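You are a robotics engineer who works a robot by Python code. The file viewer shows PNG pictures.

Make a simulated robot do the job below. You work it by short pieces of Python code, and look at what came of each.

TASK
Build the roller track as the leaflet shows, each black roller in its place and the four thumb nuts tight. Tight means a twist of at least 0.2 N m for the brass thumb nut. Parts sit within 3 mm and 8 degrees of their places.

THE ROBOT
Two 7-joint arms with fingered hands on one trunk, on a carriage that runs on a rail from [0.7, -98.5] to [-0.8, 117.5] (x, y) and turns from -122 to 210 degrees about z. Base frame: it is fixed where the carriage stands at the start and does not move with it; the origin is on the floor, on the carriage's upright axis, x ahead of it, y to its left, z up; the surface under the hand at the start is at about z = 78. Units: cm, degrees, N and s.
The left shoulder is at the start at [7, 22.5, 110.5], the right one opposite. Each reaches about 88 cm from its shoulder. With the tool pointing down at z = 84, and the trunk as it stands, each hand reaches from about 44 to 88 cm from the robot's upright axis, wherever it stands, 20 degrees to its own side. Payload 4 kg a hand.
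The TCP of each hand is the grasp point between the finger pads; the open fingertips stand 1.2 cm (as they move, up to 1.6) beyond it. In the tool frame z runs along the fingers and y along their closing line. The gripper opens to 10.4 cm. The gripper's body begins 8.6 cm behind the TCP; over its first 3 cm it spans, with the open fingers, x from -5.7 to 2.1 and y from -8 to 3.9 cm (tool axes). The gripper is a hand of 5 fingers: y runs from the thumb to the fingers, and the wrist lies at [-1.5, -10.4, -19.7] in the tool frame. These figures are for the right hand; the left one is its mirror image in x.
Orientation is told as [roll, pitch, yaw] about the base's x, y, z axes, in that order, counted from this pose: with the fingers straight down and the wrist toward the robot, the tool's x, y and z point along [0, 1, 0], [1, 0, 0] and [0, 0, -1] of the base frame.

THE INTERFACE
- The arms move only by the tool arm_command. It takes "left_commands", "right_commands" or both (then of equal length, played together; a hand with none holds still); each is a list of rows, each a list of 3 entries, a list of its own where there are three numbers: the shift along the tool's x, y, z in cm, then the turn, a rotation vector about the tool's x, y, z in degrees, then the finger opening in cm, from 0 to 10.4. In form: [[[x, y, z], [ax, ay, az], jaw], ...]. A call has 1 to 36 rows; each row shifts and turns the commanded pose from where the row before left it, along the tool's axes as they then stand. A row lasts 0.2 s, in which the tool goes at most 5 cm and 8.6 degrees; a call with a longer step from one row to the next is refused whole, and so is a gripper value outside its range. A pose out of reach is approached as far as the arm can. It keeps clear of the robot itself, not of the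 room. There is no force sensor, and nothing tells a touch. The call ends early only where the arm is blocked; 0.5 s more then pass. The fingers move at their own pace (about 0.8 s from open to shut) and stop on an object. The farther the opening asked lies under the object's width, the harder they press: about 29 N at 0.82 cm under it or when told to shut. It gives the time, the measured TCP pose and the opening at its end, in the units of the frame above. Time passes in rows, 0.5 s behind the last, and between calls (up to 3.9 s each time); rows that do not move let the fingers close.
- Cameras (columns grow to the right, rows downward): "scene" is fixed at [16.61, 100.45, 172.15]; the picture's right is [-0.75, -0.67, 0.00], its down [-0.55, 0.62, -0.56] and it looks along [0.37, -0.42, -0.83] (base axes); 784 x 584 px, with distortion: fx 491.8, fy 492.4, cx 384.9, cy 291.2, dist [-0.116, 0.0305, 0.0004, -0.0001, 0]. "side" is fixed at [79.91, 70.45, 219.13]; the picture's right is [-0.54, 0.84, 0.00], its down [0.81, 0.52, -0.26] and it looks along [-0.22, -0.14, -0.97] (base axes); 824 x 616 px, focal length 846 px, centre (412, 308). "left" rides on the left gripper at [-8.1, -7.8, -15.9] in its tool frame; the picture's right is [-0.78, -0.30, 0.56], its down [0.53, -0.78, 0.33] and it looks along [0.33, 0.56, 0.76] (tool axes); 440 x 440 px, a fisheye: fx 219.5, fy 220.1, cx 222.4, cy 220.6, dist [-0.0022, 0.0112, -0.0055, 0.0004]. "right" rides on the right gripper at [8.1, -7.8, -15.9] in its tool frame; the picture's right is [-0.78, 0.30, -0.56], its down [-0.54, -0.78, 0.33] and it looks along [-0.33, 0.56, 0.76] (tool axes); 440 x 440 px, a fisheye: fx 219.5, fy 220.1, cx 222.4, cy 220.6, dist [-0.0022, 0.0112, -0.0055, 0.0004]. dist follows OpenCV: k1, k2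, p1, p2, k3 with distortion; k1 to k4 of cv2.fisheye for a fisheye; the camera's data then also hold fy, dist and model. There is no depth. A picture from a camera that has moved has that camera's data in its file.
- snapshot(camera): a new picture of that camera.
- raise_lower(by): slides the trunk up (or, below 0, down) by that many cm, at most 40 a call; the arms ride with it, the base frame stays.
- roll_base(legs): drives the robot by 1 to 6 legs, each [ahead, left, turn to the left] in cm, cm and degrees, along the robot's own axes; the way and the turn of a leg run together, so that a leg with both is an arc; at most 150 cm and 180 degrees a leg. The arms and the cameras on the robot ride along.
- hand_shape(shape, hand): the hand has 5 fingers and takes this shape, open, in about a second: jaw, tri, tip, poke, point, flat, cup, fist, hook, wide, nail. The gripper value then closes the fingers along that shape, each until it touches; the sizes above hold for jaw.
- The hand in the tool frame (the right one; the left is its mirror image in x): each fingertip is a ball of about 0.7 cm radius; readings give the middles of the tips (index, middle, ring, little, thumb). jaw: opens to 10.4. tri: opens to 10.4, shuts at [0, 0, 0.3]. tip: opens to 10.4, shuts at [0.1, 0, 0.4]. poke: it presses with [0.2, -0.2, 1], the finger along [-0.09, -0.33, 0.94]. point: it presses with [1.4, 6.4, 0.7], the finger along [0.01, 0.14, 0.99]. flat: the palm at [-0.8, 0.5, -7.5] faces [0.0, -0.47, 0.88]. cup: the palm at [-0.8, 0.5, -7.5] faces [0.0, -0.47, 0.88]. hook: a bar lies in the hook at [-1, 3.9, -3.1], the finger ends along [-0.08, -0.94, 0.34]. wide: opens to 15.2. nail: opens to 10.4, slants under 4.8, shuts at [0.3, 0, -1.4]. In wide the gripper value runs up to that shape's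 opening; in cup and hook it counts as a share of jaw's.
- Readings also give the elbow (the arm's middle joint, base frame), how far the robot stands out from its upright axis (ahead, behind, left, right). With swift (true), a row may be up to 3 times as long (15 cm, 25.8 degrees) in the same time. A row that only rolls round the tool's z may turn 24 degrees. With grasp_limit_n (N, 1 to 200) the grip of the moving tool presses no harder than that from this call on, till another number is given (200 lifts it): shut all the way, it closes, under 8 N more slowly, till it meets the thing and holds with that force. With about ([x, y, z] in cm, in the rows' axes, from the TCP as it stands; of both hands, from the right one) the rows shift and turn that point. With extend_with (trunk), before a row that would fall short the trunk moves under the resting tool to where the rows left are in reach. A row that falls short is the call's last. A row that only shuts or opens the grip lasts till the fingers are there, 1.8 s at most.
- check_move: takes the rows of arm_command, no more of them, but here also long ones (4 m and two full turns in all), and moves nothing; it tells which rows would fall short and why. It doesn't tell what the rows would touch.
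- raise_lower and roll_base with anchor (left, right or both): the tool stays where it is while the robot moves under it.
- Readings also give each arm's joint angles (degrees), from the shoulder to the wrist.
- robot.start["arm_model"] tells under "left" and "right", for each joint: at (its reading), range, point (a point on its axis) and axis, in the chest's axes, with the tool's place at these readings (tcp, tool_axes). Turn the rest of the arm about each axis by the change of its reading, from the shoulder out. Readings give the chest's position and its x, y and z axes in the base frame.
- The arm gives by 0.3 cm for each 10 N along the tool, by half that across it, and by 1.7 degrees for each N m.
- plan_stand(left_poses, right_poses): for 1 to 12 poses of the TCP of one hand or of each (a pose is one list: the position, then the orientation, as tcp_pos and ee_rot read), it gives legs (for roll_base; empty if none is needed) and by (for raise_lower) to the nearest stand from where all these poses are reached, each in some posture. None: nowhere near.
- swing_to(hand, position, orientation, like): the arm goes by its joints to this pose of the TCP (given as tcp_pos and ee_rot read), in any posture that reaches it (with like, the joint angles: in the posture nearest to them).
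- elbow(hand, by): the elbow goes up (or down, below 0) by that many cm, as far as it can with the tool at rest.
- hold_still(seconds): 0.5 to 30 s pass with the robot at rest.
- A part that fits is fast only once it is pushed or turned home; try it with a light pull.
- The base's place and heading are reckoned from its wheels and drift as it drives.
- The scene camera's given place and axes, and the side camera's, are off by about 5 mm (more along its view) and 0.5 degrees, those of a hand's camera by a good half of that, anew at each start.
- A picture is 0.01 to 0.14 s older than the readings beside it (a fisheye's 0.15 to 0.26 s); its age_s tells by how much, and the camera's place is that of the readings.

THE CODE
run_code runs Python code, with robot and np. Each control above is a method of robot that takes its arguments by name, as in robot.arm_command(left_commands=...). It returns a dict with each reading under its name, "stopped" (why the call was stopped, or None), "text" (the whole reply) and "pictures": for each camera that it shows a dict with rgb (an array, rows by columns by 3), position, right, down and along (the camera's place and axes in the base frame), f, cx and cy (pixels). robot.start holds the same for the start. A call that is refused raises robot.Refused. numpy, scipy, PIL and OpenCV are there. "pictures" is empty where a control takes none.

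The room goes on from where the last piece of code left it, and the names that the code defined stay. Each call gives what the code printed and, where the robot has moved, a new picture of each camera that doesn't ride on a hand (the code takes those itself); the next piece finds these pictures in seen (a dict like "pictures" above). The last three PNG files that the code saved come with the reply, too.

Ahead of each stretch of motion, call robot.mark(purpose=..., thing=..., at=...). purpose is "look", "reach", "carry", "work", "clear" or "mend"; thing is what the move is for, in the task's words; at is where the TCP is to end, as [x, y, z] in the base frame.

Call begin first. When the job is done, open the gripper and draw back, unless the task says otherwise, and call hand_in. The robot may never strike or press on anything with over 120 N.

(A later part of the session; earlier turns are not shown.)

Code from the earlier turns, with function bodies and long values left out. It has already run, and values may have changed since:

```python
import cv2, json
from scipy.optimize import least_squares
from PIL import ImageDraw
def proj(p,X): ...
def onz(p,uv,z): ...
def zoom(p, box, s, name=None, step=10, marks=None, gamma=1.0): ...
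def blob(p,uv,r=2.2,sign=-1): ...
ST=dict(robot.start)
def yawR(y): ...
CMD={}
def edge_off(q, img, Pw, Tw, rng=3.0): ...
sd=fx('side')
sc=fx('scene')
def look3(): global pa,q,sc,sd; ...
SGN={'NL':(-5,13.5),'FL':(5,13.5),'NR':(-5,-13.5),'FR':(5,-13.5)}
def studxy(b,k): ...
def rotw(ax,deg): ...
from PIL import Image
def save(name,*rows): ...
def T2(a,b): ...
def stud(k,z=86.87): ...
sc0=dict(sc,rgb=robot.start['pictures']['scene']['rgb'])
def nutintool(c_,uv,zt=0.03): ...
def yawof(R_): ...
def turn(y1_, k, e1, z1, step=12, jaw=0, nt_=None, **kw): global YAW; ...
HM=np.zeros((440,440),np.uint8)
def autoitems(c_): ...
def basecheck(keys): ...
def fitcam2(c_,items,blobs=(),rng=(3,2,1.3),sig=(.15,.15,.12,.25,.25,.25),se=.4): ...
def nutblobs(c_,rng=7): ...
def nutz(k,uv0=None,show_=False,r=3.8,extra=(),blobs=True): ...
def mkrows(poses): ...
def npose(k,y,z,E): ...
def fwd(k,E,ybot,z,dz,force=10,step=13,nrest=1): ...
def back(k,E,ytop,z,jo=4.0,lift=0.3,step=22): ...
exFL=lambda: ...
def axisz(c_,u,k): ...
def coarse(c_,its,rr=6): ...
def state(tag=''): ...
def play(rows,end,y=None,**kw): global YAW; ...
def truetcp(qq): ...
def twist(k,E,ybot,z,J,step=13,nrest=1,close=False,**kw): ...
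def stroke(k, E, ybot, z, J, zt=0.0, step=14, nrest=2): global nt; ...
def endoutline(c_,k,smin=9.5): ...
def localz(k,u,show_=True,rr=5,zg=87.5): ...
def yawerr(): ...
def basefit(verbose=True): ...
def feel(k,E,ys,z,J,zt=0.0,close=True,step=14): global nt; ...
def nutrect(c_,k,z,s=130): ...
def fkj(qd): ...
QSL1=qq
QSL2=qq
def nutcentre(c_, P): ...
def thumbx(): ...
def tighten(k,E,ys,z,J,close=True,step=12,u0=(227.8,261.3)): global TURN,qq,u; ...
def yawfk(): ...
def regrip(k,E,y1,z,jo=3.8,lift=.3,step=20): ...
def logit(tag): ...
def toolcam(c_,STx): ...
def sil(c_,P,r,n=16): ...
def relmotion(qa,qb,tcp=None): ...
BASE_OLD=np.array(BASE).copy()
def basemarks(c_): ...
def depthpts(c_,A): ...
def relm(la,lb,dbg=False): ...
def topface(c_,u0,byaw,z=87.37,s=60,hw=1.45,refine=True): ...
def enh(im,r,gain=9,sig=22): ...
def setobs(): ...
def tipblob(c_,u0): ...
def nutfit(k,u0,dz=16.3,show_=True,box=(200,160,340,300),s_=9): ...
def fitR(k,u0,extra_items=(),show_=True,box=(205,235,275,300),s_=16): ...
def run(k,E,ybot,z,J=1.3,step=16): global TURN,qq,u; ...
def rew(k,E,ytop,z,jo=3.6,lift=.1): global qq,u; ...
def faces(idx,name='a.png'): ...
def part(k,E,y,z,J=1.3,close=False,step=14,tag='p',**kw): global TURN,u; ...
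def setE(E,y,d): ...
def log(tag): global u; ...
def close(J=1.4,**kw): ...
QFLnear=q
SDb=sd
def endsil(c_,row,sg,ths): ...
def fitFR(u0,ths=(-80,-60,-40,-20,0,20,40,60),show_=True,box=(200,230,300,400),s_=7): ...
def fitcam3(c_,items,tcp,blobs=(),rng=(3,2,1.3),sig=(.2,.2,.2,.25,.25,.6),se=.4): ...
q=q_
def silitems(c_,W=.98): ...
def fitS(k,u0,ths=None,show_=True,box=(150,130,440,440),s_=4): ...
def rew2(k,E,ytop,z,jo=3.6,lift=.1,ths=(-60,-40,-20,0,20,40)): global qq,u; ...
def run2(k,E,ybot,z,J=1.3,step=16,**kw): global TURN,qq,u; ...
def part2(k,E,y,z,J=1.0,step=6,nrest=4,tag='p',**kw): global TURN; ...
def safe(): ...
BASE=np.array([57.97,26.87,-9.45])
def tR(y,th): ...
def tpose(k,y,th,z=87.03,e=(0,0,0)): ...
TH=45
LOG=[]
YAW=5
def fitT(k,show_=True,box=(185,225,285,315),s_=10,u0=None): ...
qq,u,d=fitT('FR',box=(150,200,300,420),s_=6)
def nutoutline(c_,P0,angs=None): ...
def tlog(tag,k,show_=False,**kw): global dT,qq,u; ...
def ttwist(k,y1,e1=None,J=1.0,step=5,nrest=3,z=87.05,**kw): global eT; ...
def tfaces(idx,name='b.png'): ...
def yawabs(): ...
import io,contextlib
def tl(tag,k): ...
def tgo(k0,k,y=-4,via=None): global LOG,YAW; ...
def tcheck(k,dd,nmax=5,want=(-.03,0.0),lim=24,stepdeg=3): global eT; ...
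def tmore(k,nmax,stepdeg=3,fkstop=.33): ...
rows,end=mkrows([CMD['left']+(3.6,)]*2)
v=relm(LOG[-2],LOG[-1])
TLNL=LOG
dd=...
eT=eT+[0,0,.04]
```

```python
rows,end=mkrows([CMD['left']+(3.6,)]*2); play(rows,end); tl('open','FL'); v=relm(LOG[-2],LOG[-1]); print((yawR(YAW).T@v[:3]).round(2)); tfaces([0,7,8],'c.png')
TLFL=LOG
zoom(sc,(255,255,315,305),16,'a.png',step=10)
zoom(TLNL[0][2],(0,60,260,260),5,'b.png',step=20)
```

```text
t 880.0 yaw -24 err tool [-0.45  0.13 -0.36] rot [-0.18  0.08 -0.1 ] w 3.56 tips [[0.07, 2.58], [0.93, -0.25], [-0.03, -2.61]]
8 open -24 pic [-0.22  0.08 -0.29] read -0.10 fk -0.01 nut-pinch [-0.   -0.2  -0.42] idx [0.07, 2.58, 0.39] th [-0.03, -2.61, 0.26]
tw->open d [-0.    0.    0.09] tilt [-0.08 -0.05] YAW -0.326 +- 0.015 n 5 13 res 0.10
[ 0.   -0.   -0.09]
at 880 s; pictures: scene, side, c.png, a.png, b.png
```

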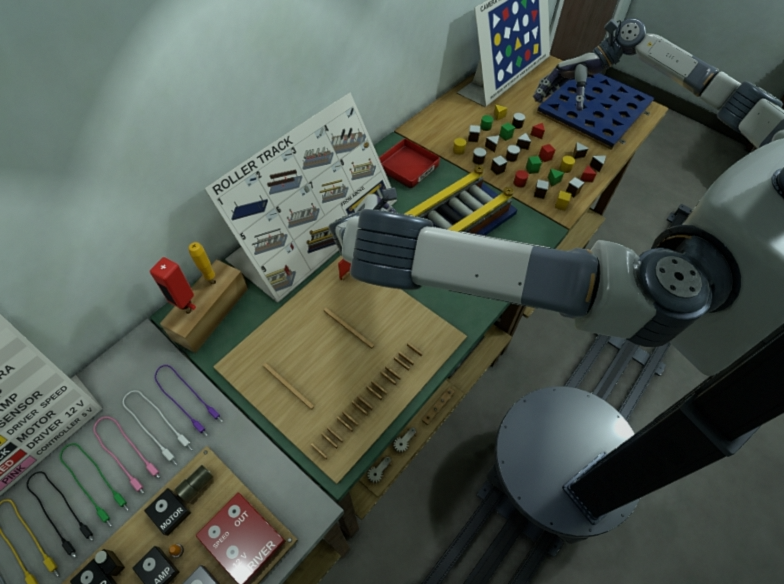

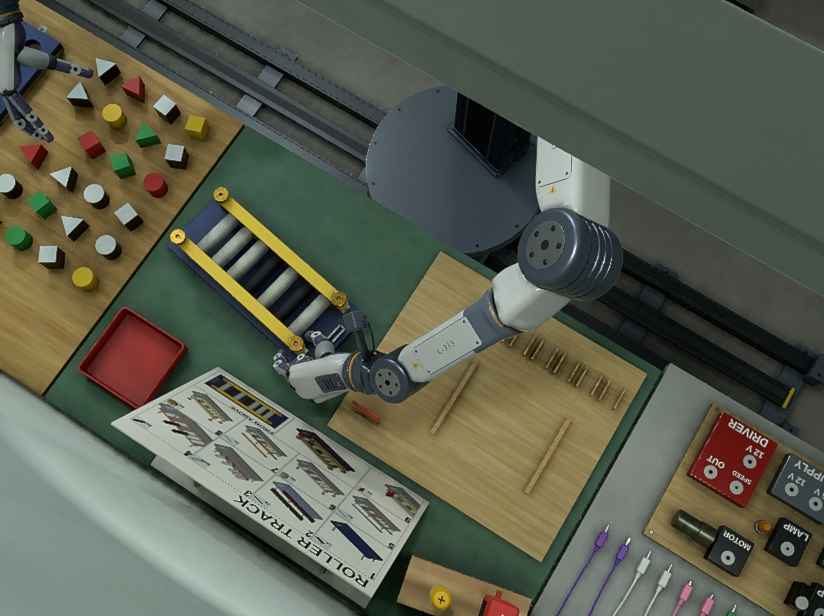

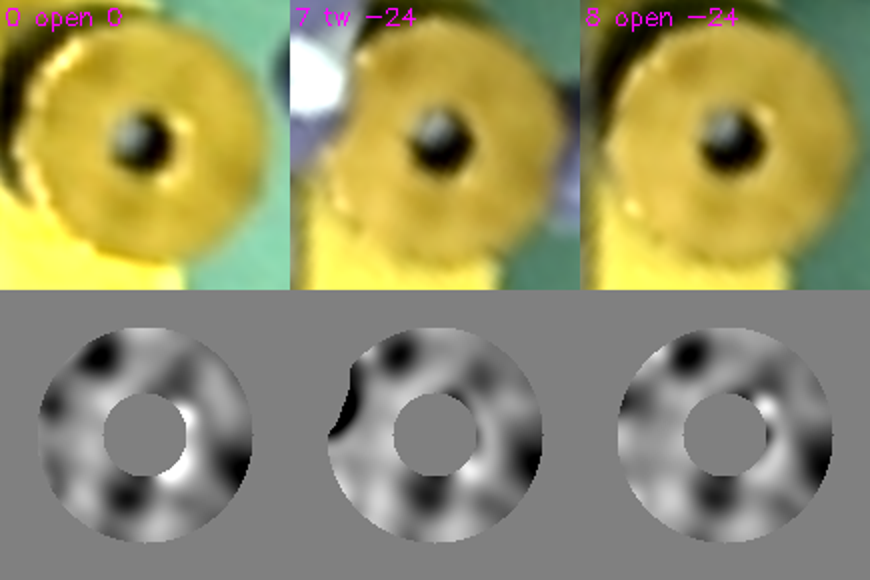

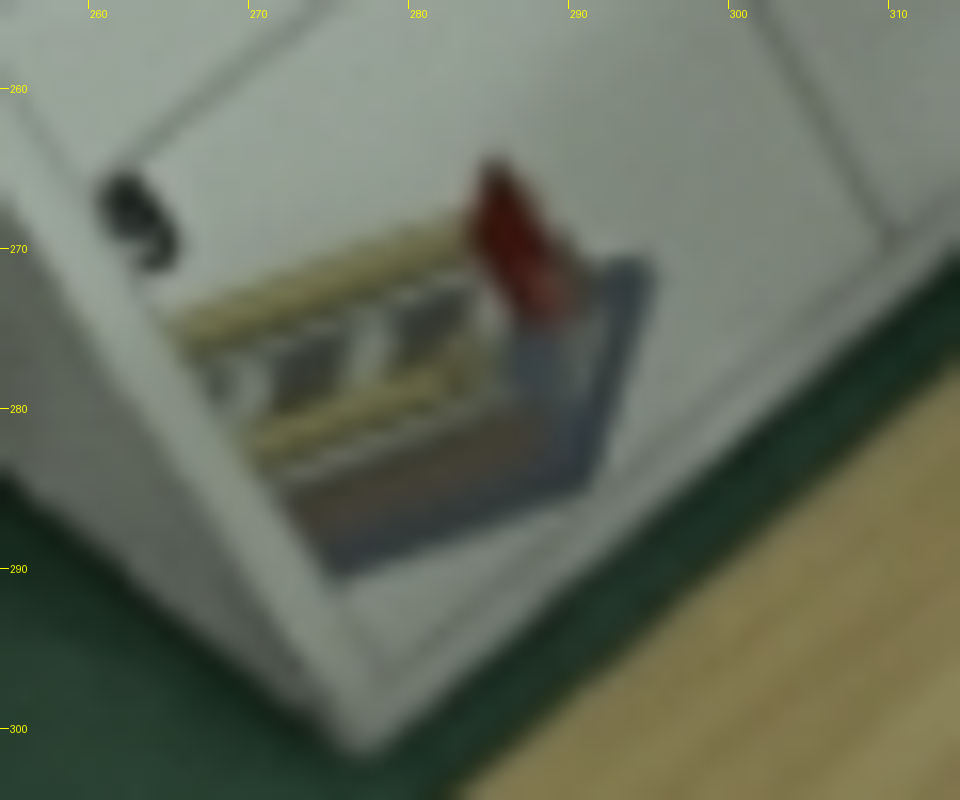

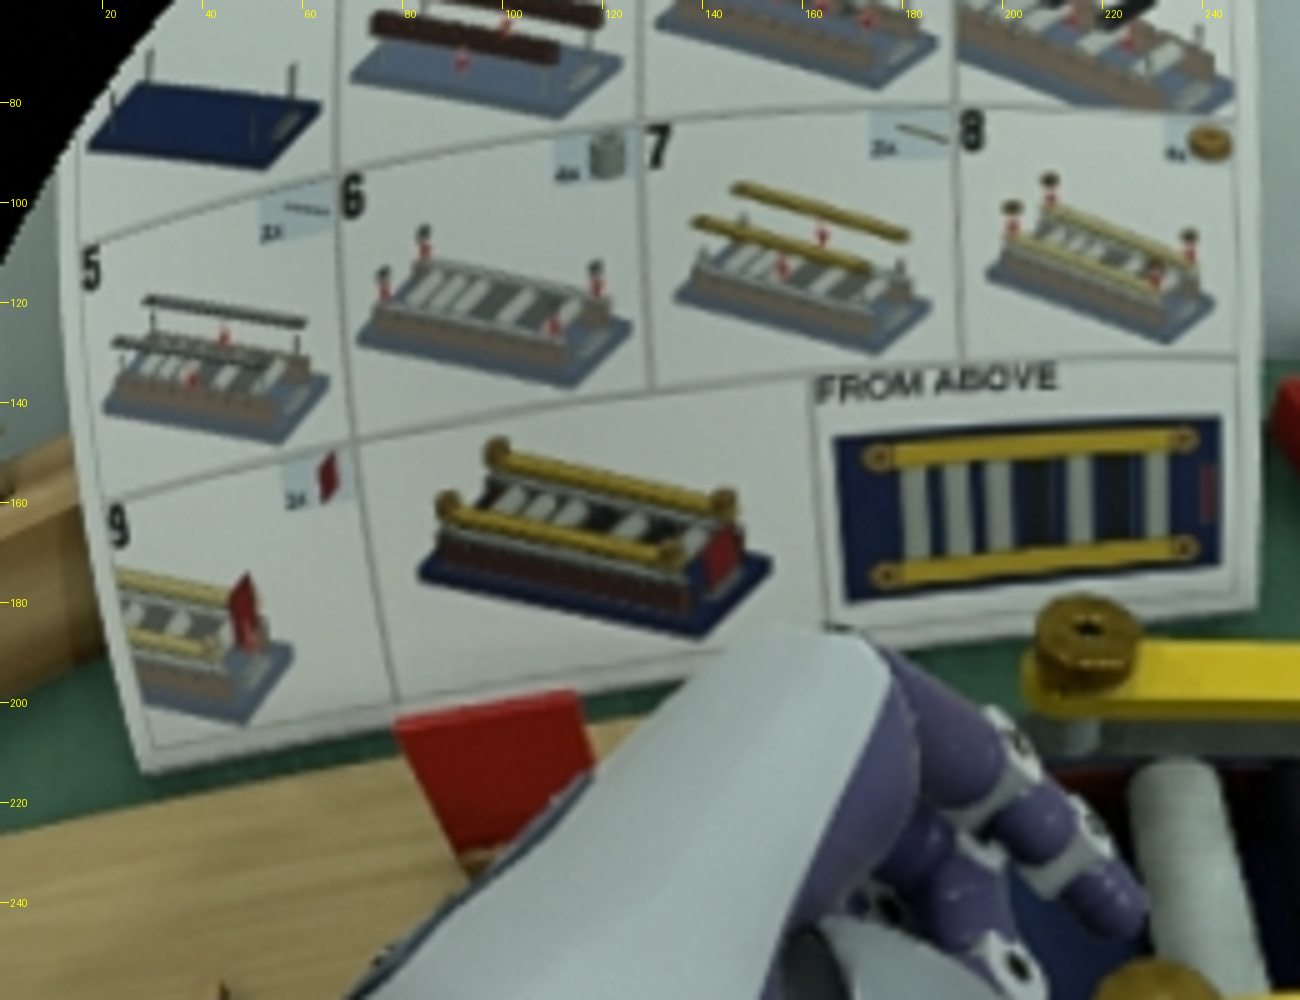

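```python
dd=yawR(YAW).T@dT
eT=eT+yawR(YAW)@[0.02,-.17,0]+[0,0,.05]
p1,R1=tpose('FL',YAW,TH,87.05,eT)
with contextlib.redirect_stdout(io.StringIO()):
    rows,end=mkrows([(p1,R1,3.6),(p1,R1,1.0),(p1,R1,1.0)]); play(rows,end,YAW,grasp_limit_n=29)
tl('closed','FL'); tmore('FL',4,3,fkstop=.55)
```

```text
9 closed -24 pic [-0.21  0.15  0.03] read 0.10 fk 0.2 nut-pinch [ 0.04  0.07 -0.51] idx [0.04, 1.62, 0.31] th [-0.1, -1.62, 0.34]
10 tw -27 pic [ 0.27  0.15 -0.3 ] read -0.30 fk -0.2 nut-pinch [-0.01 -0.01 -0.47] idx [0.04, 1.62, 0.31] th [-0.1, -1.62, 0.34]
11 tw -30 pic [ 0.18  0.13 -0.07] read 0.10 fk 0.25 nut-pinch [-0.01 -0.14 -0.51] idx [0.04, 1.62, 0.31] th [-0.19, -1.65, 0.29]
12 tw -33 pic [ 0.23 -0.04  0.21] read 0.20 fk 0.44 nut-pinch [-0.04 -0.11 -0.49] idx [0.04, 1.62, 0.31] th [-0.19, -1.65, 0.29]
13 tw -36 pic [ 0.52 -0.26  1.08] read 0.10 fk 0.29 nut-pinch [-0.8  -0.76 -0.07] idx [-0.38, -0.42, -0.35] th [0.47, 0.74, -0.61]
at 885 s; pictures: scene, side, b.png, a.png
```

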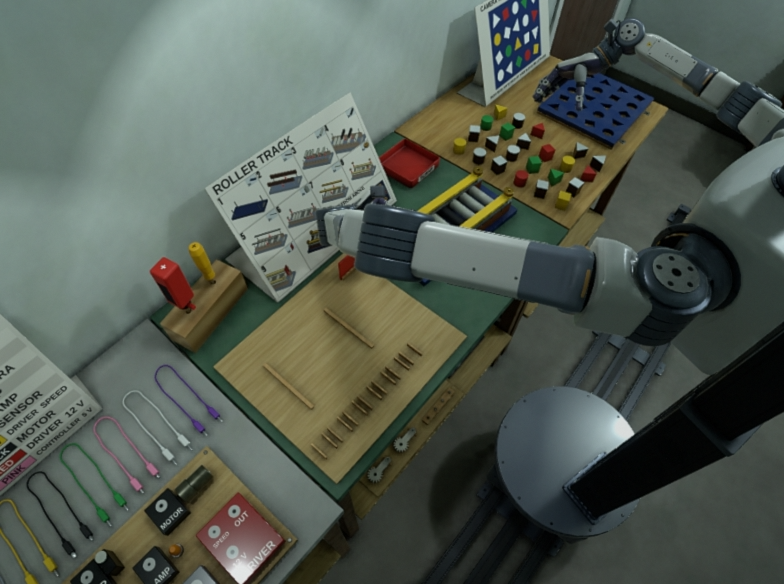

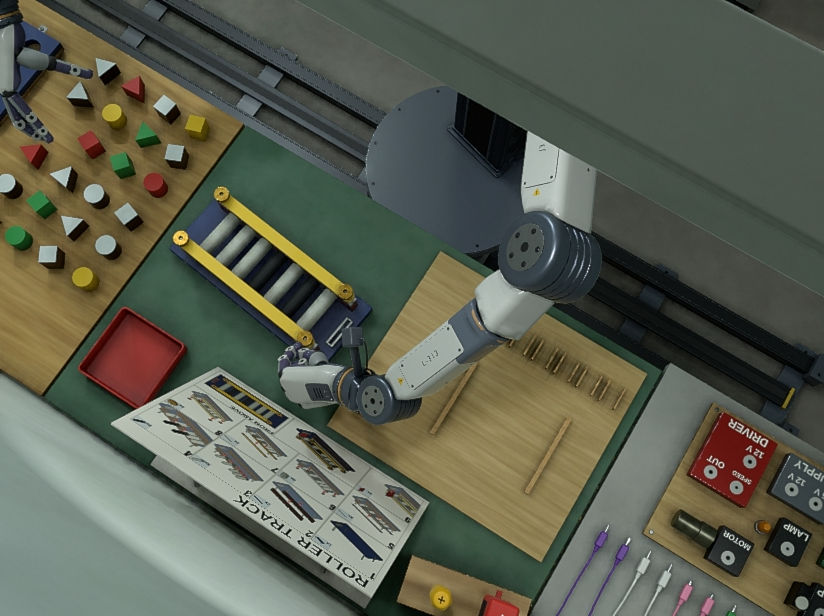

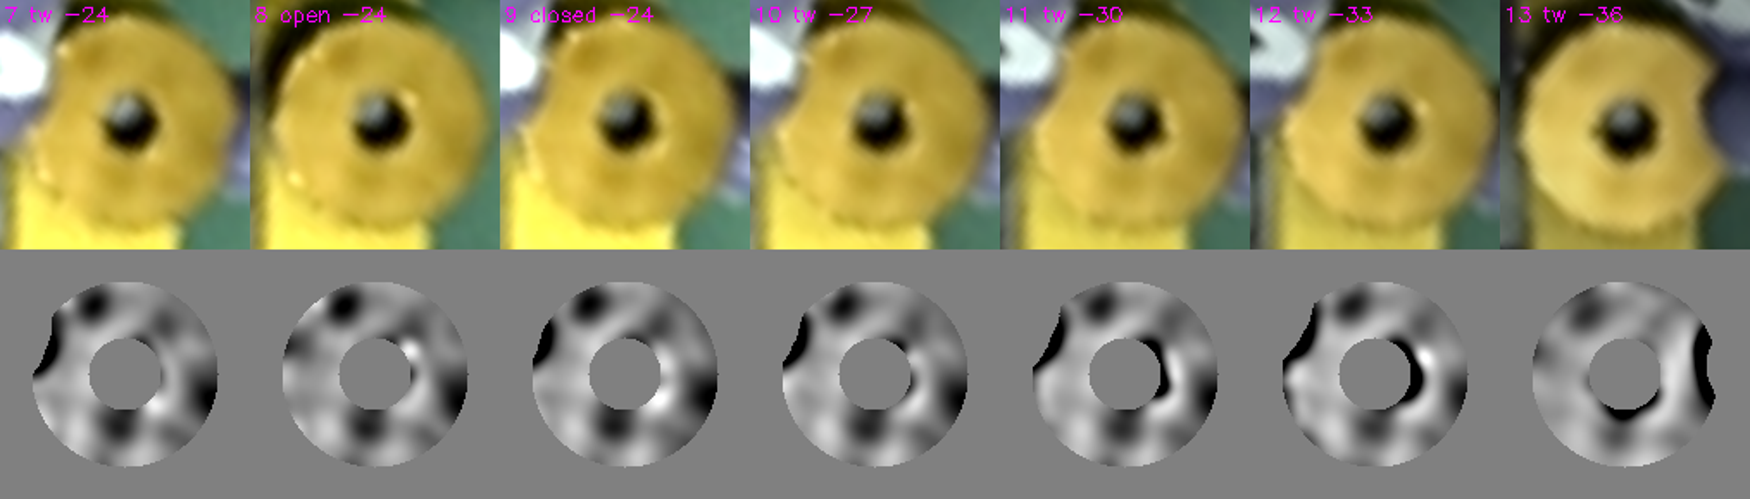

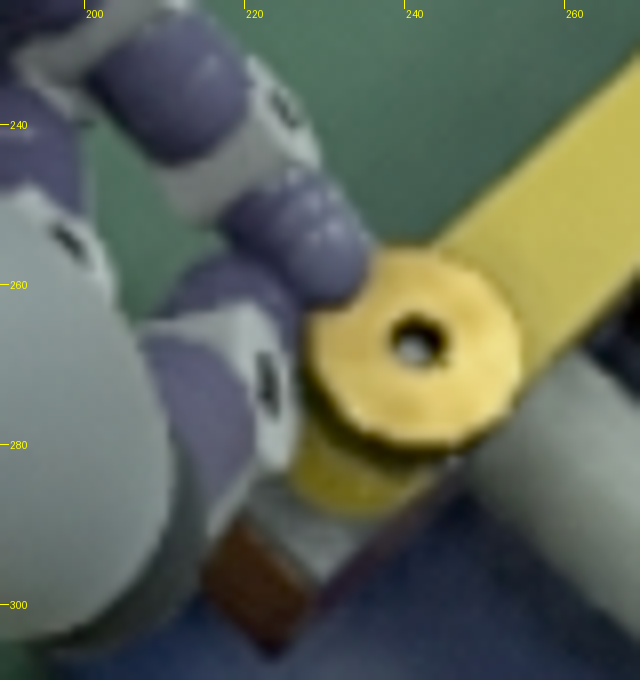

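```python
print(ST['left_fingertips'],ST['left_grip_width']); state()
BASE_PRE=BASE.copy()
def nutside(c_,P0):
    P=np.array(P0,float); im=c_['rgb'].astype(np.float32); g=cv2.GaussianBlur(im.sum(2),(0,0),1.0)-cv2.GaussianBlur(im.sum(2),(0,0),3.0); u0=proj(c_,P); ui=np.round(u0).astype(int)
    return blob(c_,u0,2.2)
pts={'FR':(180,238),'NR':(221,194),'FL':(305,339),'NL':(345,291)}
N_={k_:onz(sd,blob(sd,v,2.2),87.3) for k_,v in pts.items()}
sd0_=TLFL[8][6]; N0_={k_:onz(sd0_,blob(sd0_,proj(sd0_,stud(k_,87.3)),2.2),87.3) for k_ in pts}
print({k_:(N_[k_]-N0_[k_])[:2].round(2) for k_ in pts},{k_:(N0_[k_]-stud(k_))[:2].round(2) for k_ in pts})
def fitb(N_,ref=None):
    return least_squares(lambda b:np.concatenate([studxy(b,k_)-v[:2] for k_,v in N_.items()]),BASE).x
b0=fitb(N0_); b1=fitb(N_); print(b0,b1,BASE)
BASE=BASE+b1-b0; print(BASE); setobs()
z1=zoom(sd,(150,170,390,390),4,None,step=20,marks=[proj(sd,stud(k_,87.3)) for k_ in SGN]); z1.save('b.png')
LOG.pop(); tlog('tw','FL',True); print(yawabs()); tfaces([0,8,11,12,13],'c.png')
```

```text
[[-0.38, -0.42, -0.35], [0.87, -0.24, -5.8], [2.47, -0.37, -6.47], [3.7, -0.54, -6.97], [0.47, 0.74, -0.61]] 1.2
 yaw -36 err tool [-0.07  0.27 -0.66] rot [ 0.32 -0.23  0.1 ] w 1.2 tips [[-0.38, -0.42], [0.87, -0.24], [0.47, 0.74]]
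{'FR': array([-0.07,  0.57]), 'NR': array([-0.19, -0.01]), 'FL': array([-1.5 ,  0.79]), 'NL': array([-1.56,  0.26])} {'FR': array([-0.15, -0.14]), 'NR': array([-0.11, -0.07]), 'FL': array([-0.23, -0.1 ]), 'NL': array([-0.19, -0.11])}
[57.8  26.76 -9.32] [56.97 27.17 -6.28] [57.97 26.87 -9.45]
[57.14 27.27 -6.41]
cam [-0.68  0.52 -0.03  0.04  0.01  1.08] [(8, 0.17), (7, 0.17), (7, 0.18), (7, 0.23), (12, 0.06)] []
uv [242.2 266.5] nut [ 0.07 -0.21] pinch z 87.16 (reading 87.06) nut-pinch xh,y [-0.83 -0.69] base [-1.05 -0.27]
   13 tw outline uv [241.7 267.7] r 1.21 n 16 nut-pinch xh,y [-0.75 -0.8 ] base [-1.09 -0.14] index [-0.38, -0.42, -0.35] thumb [0.47, 0.74, -0.61] fk 0.29
[ 0.37 -0.22  1.18]
at 885 s; pictures: b.png, a.png, c.png
```

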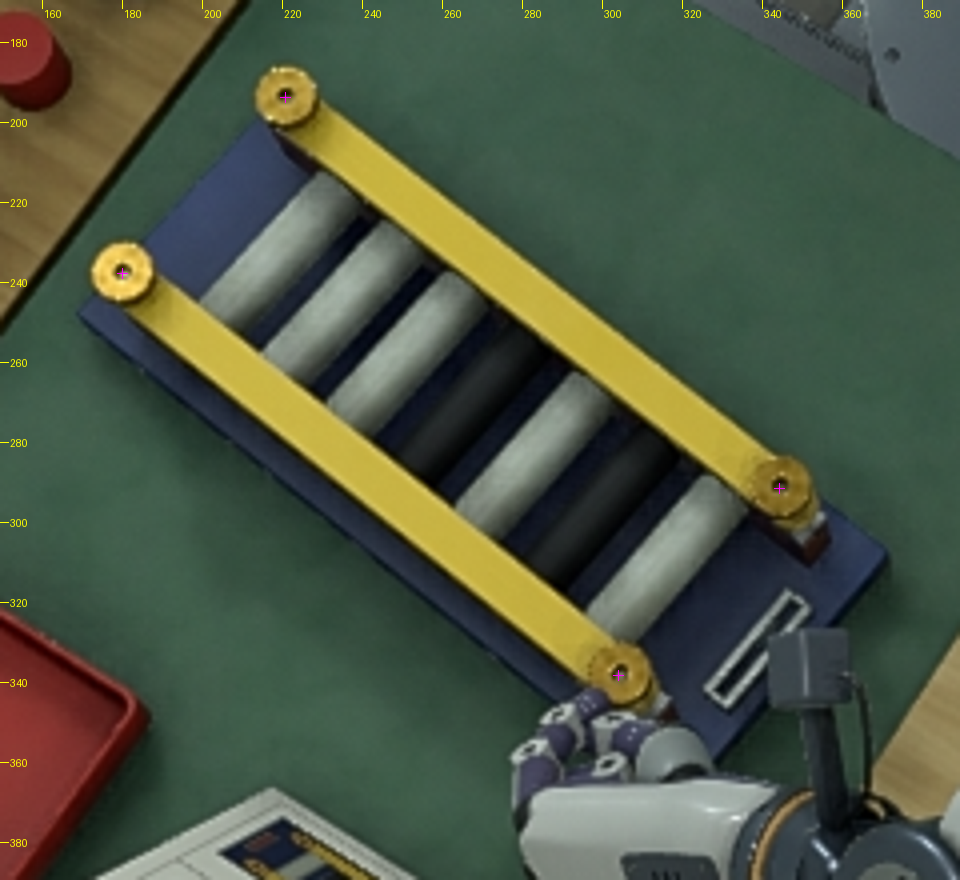

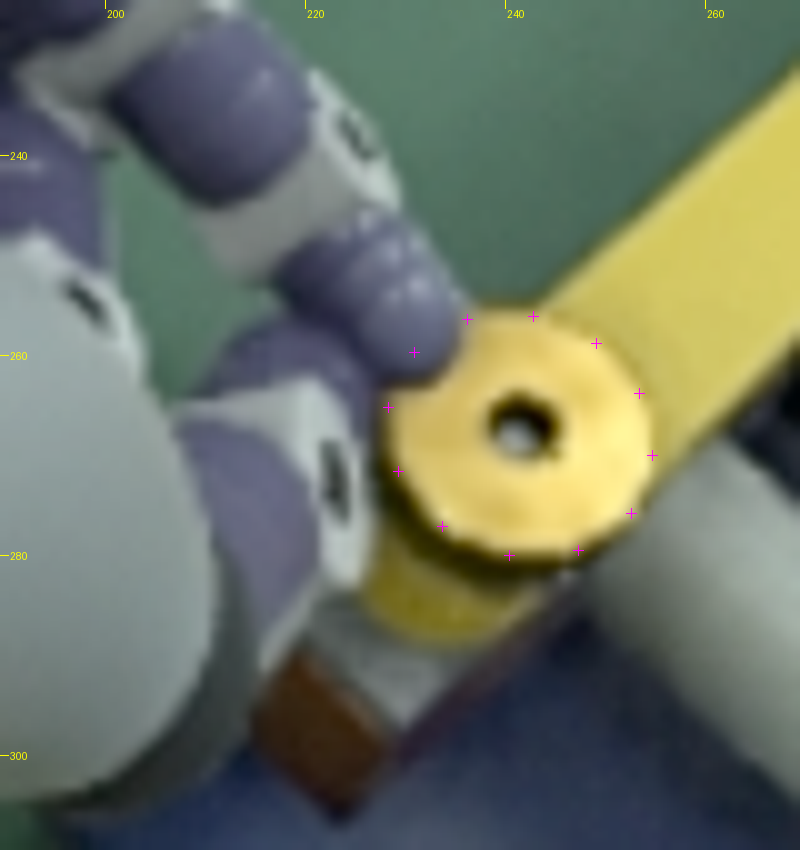

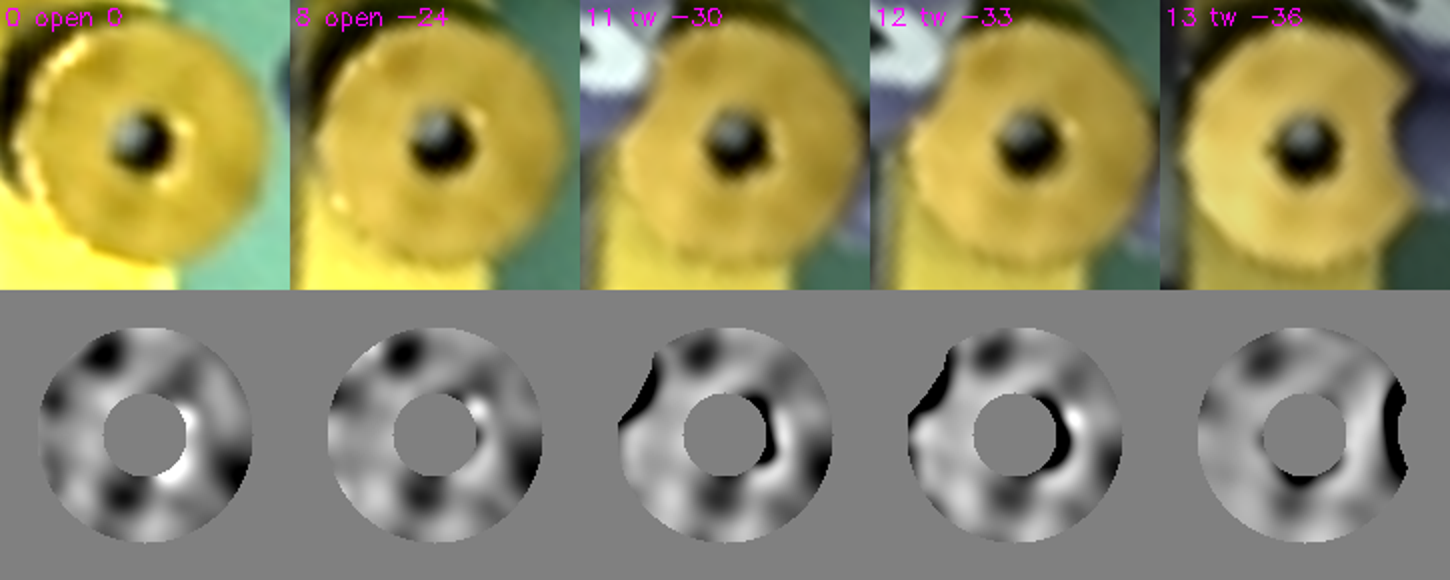

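```python
p0,R0_=CMD['left']; H=yawR(YAW)
pa_=p0+H@[.8,.4,0]+[0,0,.5]; pb_=p0+H@[1.6,.8,0]+[0,0,2.2]; pc_=p0+H@[1.8,.6,0]+[0,0,3.6]
robot.mark(purpose='mend',thing='brass thumb nut',at=pc_.tolist())
rows,end=mkrows([(p0+H@[.4,.2,0]+[0,0,.15],R0_,1.0),(pa_,R0_,1.0),((pa_+pb_)/2,R0_,1.0),(pb_,R0_,1.0),(pc_,R0_,1.0),(pc_,R0_,3.6),(pc_,R0_,3.6)]); play(rows,end,YAW)
look3(); print(ST['left_fingertips'])
N_={k_:onz(sd,blob(sd,proj(sd,stud(k_,87.3)),2.2),87.3) for k_ in SGN}; b2=fitb(N_); print(b2,b1); BASE=BASE+b2-b1; setobs(); print(BASE)
tlog('open','FL',False); print(yawabs()); tfaces([0,8,12,len(LOG)-1],'c.png'); Image.fromarray(q['rgb']).resize((880,880)).save('a.png')
```

```text
t 887.6 yaw -36 err tool [-0.26 -0.11 -0.47] rot [ 0.3 -0.1 -0.1] w 3.33 tips [[0.03, 2.53], [0.75, -0.31], [0.02, -2.59]]
[[0.03, 2.53, 0.39], [0.75, -0.31, -4.72], [2.47, -0.78, -5.47], [3.67, -0.83, -6.17], [0.02, -2.59, 0.24]]
[56.95 27.16 -6.24] [56.97 27.17 -6.28]
[57.13 27.27 -6.37]
cam [ 0.15 -0.04 -0.03 -0.04  0.06 -0.18] [(6, 0.33), (5, 0.16), (4, 0.06), (4, 0.41), (9, 0.08)] []
uv [250.7 289.9] nut [ 0.04 -0.05] pinch z 90.65 (reading 90.66) nut-pinch xh,y [-2.2  -2.11] base [-3.   -0.54]
   14 open outline uv [250.  290.2] r 1.23 n 18 nut-pinch xh,y [-2.12 -2.13] base [-2.97 -0.46] index [0.03, 2.53, 0.39] thumb [0.02, -2.59, 0.24] fk -0.08
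[ 0.26 -0.04 -0.28]
at 888 s; pictures: scene, side, c.png, a.png
```

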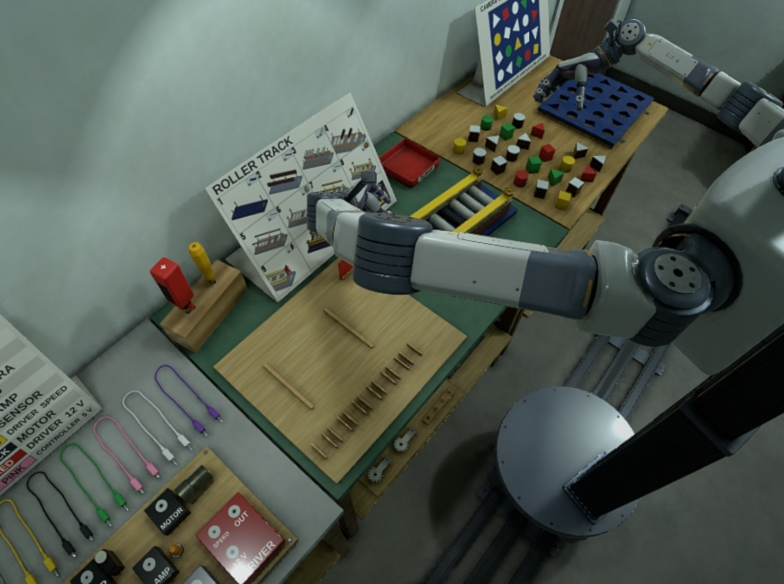

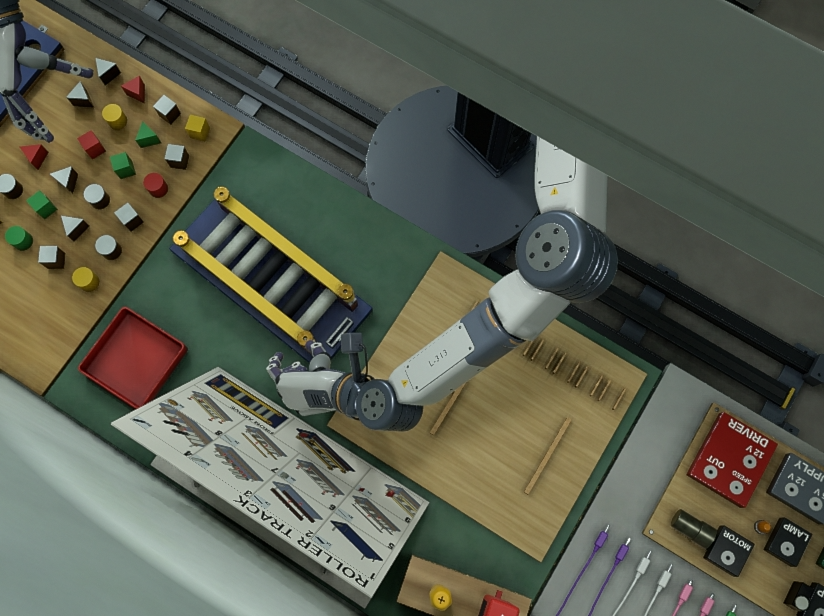

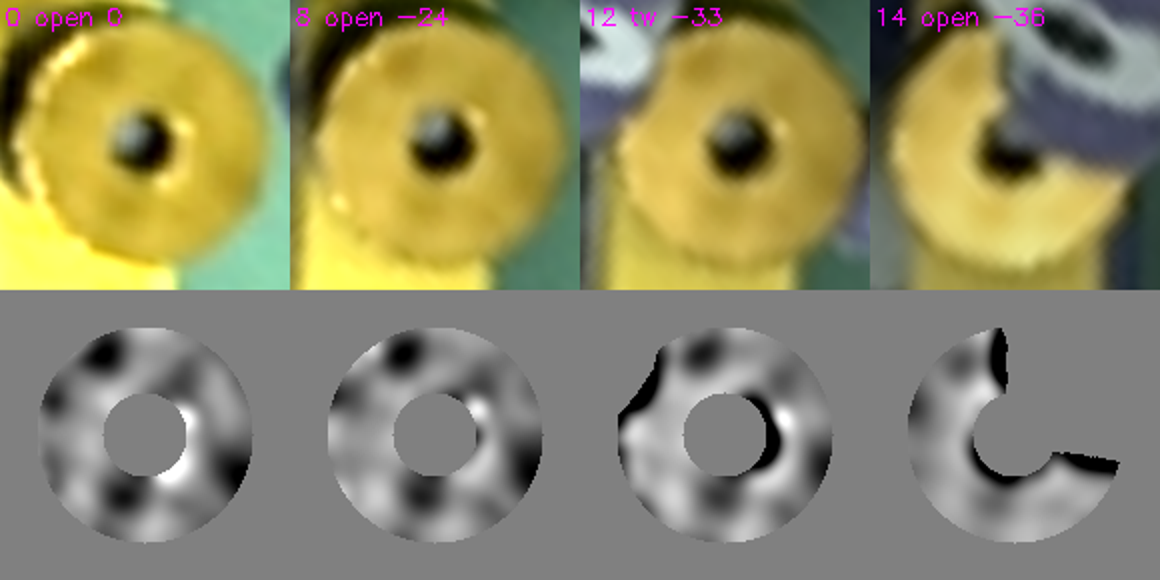

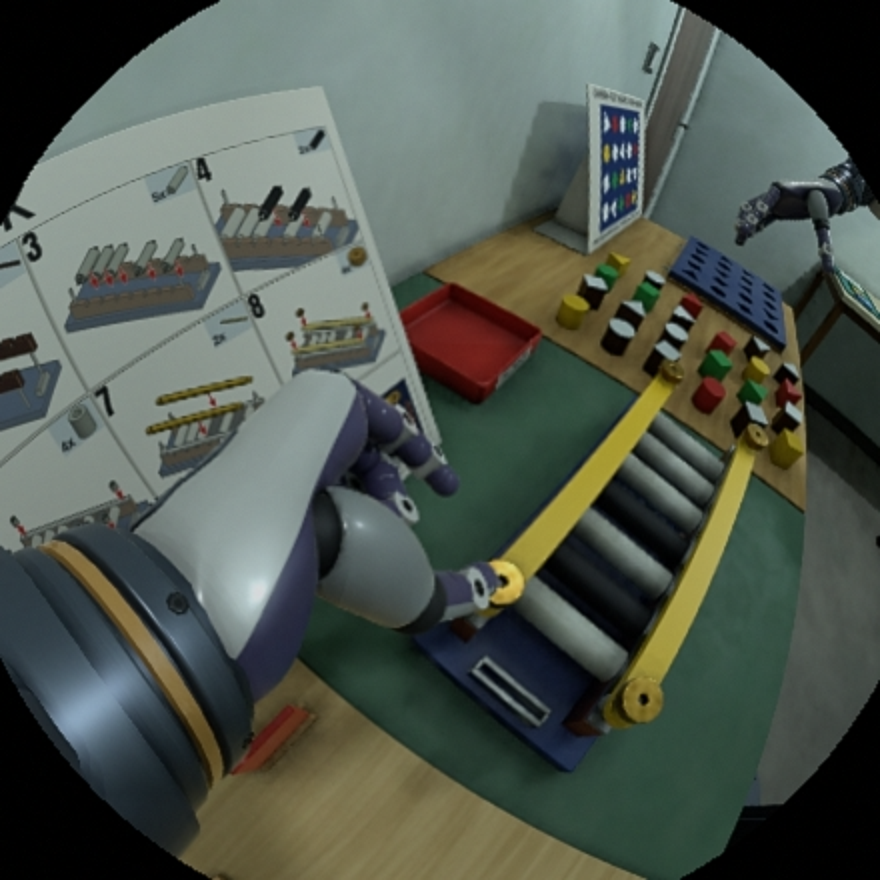

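```python
def localview(c_,B,z,x0=-5,x1=5,y0=13.5,y1=18.5,s=70,gamma=.8,marks=None):
    gx=x0+(np.arange(int((x1-x0)*s))+.5)/s; gy=y1-(np.arange(int((y1-y0)*s))+.5)/s; Xg,Yg=np.meshgrid(gx,gy)
    Wd=np.stack([Xg,Yg,0*Xg],-1)@rotw([0,0,1],B[2]).T+[B[0],B[1],z]; uv_=proj(c_,Wd).astype(np.float32); im=cv2.remap(c_['rgb'],uv_[...,0],uv_[...,1],cv2.INTER_CUBIC)
    im=Image.fromarray((255*(im/255.)**gamma).astype(np.uint8)); d=ImageDraw.Draw(im)
    for x in np.arange(np.ceil(x0),x1,1): d.line([(x-x0)*s,0,(x-x0)*s,10],fill=(255,255,0)); d.text(((x-x0)*s+2,10),'%g'%x,fill=(255,255,0))
    for y in np.arange(np.ceil(y0),y1,1): d.line([0,(y1-y)*s,10,(y1-y)*s],fill=(255,255,0)); d.text((12,(y1-y)*s-5),'%g'%y,fill=(255,255,0))
    if marks is not None:
        for m in marks: x=(m[0]-x0)*s; y=(y1-m[1])*s; d.line([x-5,y,x+5,y],fill=(255,0,255)); d.line([x,y-5,x,y+5],fill=(255,0,255))
    return np.array(im)
Qnow=qq
q_=q; q=QFLnear
its=silitems.__call__(q) if False else None
q=q_
views=[(qq,BASE),(TLFL[0][7],BASE_PRE),(TLFL[8][7],BASE_PRE),(QSL1,BASE_OLD),(QSL2,BASE_OLD),(SDb,BASE_PRE)]
for c_,B in views: print((rotw([0,0,1],-B[2])@(c_['position']-[B[0],B[1],0])).round(1))
V=[localview(c_,B,81.0) for c_,B in views]
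save('a.png',V[:2],V[2:4],V[4:])
```

```text
[  4.3  23.4 108. ]
[ -3.6  18.5 104.3]
[ -0.8  21.4 104.3]
[  0.7   3.6 105.3]
[  0.6   3.6 104.7]
[ 14.7  46.7 219.2]
at 888 s; pictures: a.png
```

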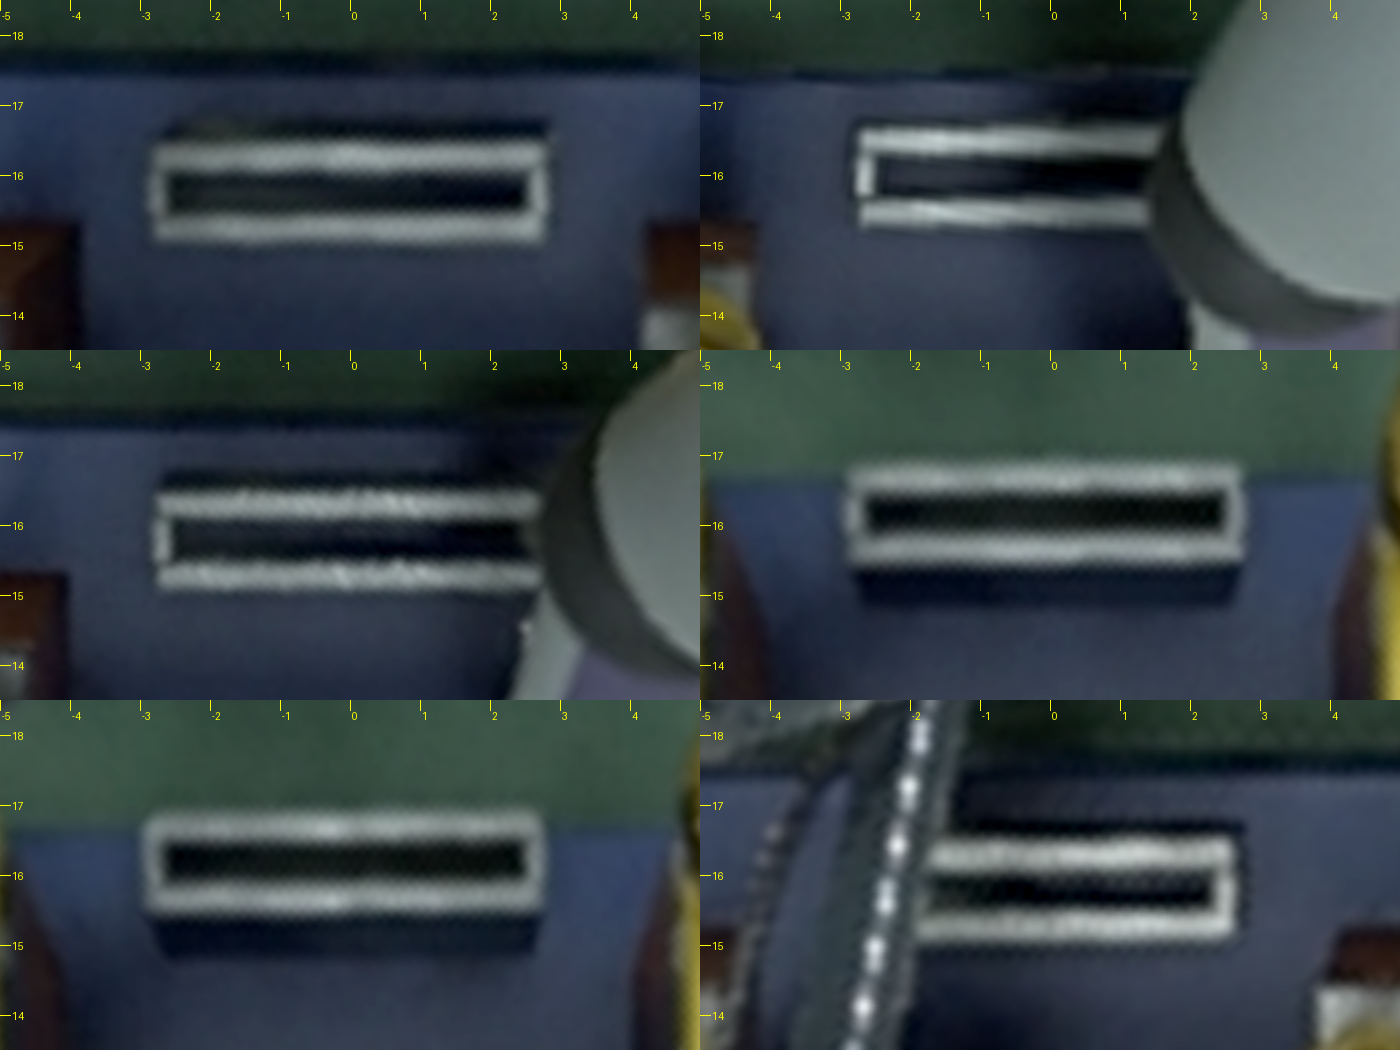

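```python
def plate(v,L=4.9,T=.5,Hh=6.5):
    R_=rotw([0,0,1],v[3]); return np.array([[sx*T/2,sy*L/2,z] for z in (0,-Hh) for sx in (-1,1) for sy in (-1,1)])@R_.T+v[:3]
SV=np.array([67.7,54.05,85.0,0.])
cams=[SDb,TLNL[0][7],TLNL[8][7],Qnow,sc0 if 'sc0' in globals() else sc]
Z=[]
for c_ in cams:
    uu=proj(c_,plate(SV)); c0=uu.mean(0); hw=int(max(np.ptp(uu[:,0]),np.ptp(uu[:,1]))/2+8); box=(int(c0[0]-hw),int(c0[1]-hw),int(c0[0]+hw),int(c0[1]+hw))
    Z.append(np.array(zoom(c_,box,560/(2*hw),None,step=10,gamma=.7,marks=uu).resize((560,560))))
save('a.png',Z[:3],Z[3:])
```

```text
at 888 s; pictures: a.png
```

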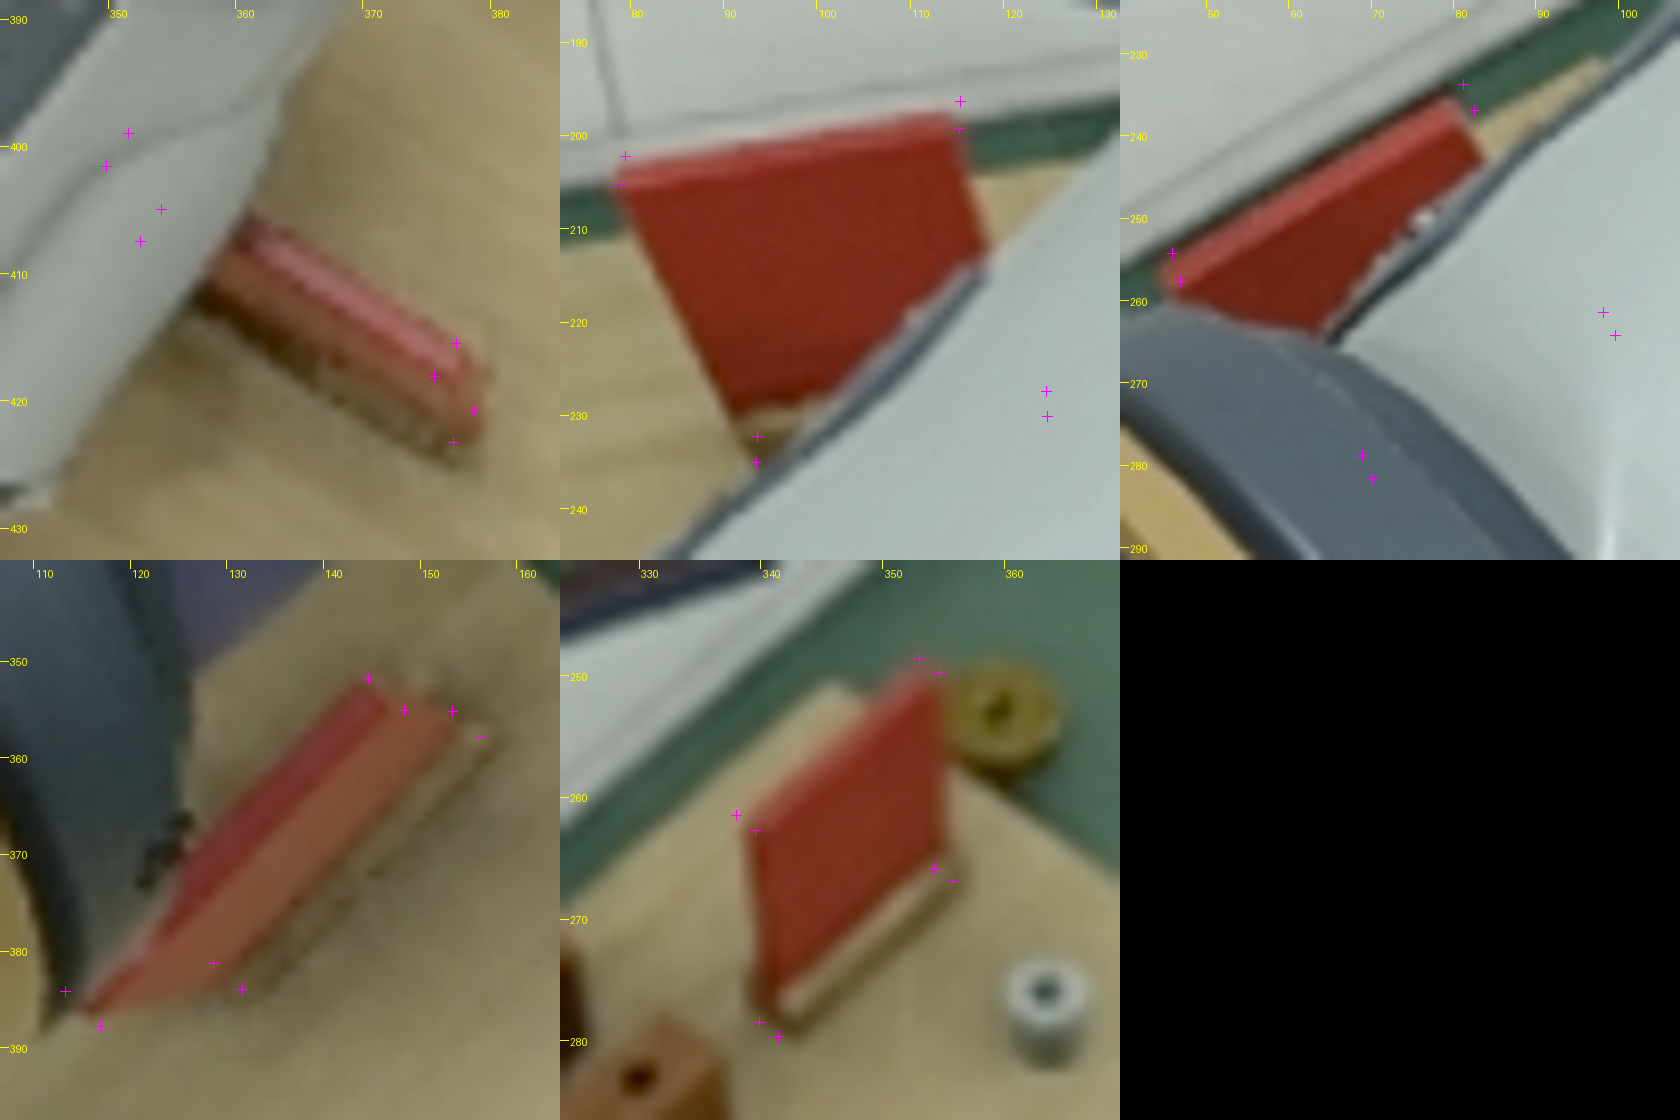

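```python
def redimg(c_):
    im=c_['rgb'].astype(np.float32); r=np.clip((im[...,0]-im[...,1])/(im.sum(2)+30)*700,0,255); return np.dstack([r]*3)
def pedges(v,c_,zlow=4.5):
    # silhouette edges of the plate; v = x,y,ztop,heading,L,T
    R_=rotw([0,0,1],v[3]); cl=R_.T@(c_['position']-v[:3]); L,T=v[4],v[5]; sx=np.sign(cl[0]); out=[]
    s=np.linspace(-.4,.4,9); h=np.linspace(.5,zlow,7)
    out.append((np.c_[0*s-sx*T/2,s*L,0*s],[0,1,0]))
    for sy in (-1,1):
        vis=sy*cl[1]>L/2
        out.append((np.c_[0*h+(-sx if vis else sx)*T/2,0*h+sy*L/2,-h],[0,0,1]))
        if not vis: out.append((np.array([[-.2*T,sy*L/2,0],[.2*T,sy*L/2,0]]),[1,0,0]))
    return [(P@R_.T+v[:3],np.tile(R_@t,(len(P),1))) for P,t in out]
sdv=TLNL[0][6]; scv=sc0
cams=[(sdv,1.0,None),(TLNL[0][7],1.0,HM),(TLNL[8][7],1.0,HM),(scv,.5,None),(Qnow,.7,HM)]
v=np.array([67.68,54.2,84.95,0,4.95,.5])
for rg in (2.5,1.8,1.2):
    obs=[]
    for ci,(c_,w,M) in enumerate(cams):
        ri=redimg(c_)
        for j,(P,T_) in enumerate(pedges(v,c_)):
            if ci in (0,4) and T_[0,2]>.5: continue
            u_,n,ok=edge_off(c_,ri,P,T_,rg)
            if M is not None:
                ui=np.round(proj(c_,P)).astype(int); ok&=cv2.dilate((M>0).astype(np.uint8),np.ones((3,3)))[ui[:,1],ui[:,0]]==0
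            obs.append((ci,j,ok,u_,n))
    def res(v):
        E_=[pedges(v,c_[0]) for c_ in cams]; return np.concatenate([((proj(cams[ci][0],E_[ci][j][0])-u_)*n).sum(1)[ok]*cams[ci][1]/.4 for ci,j,ok,u_,n in obs]+[[(v[5]-.5)/.03]])
    v=least_squares(res,v,loss='cauchy').x; print(v.round(2),[int(o[2].sum()) for o in obs])
SV=v; Z=[]
for c_,w,M in cams:
    uu=proj(c_,plate(v,v[4],v[5],6.4)); c0=uu.mean(0); hw=int(max(np.ptp(uu[:,0]),np.ptp(uu[:,1]))/2+8); box=(int(c0[0]-hw),int(c0[1]-hw),int(c0[0]+hw),int(c0[1]+hw))
    Z.append(np.array(zoom(c_,box,560/(2*hw),None,step=10,gamma=.7,marks=uu).resize((560,560))))
save('a.png',Z[:3],Z[3:])
```

```text
Traceback (most recent call last):
  File "code389", line 29, in <module>
    v=least_squares(res,v,loss='cauchy').x; print(v.round(2),[int(o[2].sum()) for o in obs])
      ~~~~~~~~~~~~~^^^^^^^^^^^^^^^^^^^^^
  File "code389", line 28, in res
    E_=[pedges(v,c_[0]) for c_ in cams]; return np.concatenate([((proj(cams[ci][0],E_[ci][j][0])-u_)*n).sum(1)[ok]*cams[ci][1]/.4 for ci,j,ok,u_,n in obs]+[[(v[5]-.5)/.03]])
                                                                  ~~~~~~~~~~~~~~~~~~~~~~~~~~~~~~^~~
ValueError: operands could not be broadcast together with shapes (2,2) (7,2)
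at 888 s; pictures: none, as the robot has not moved
```

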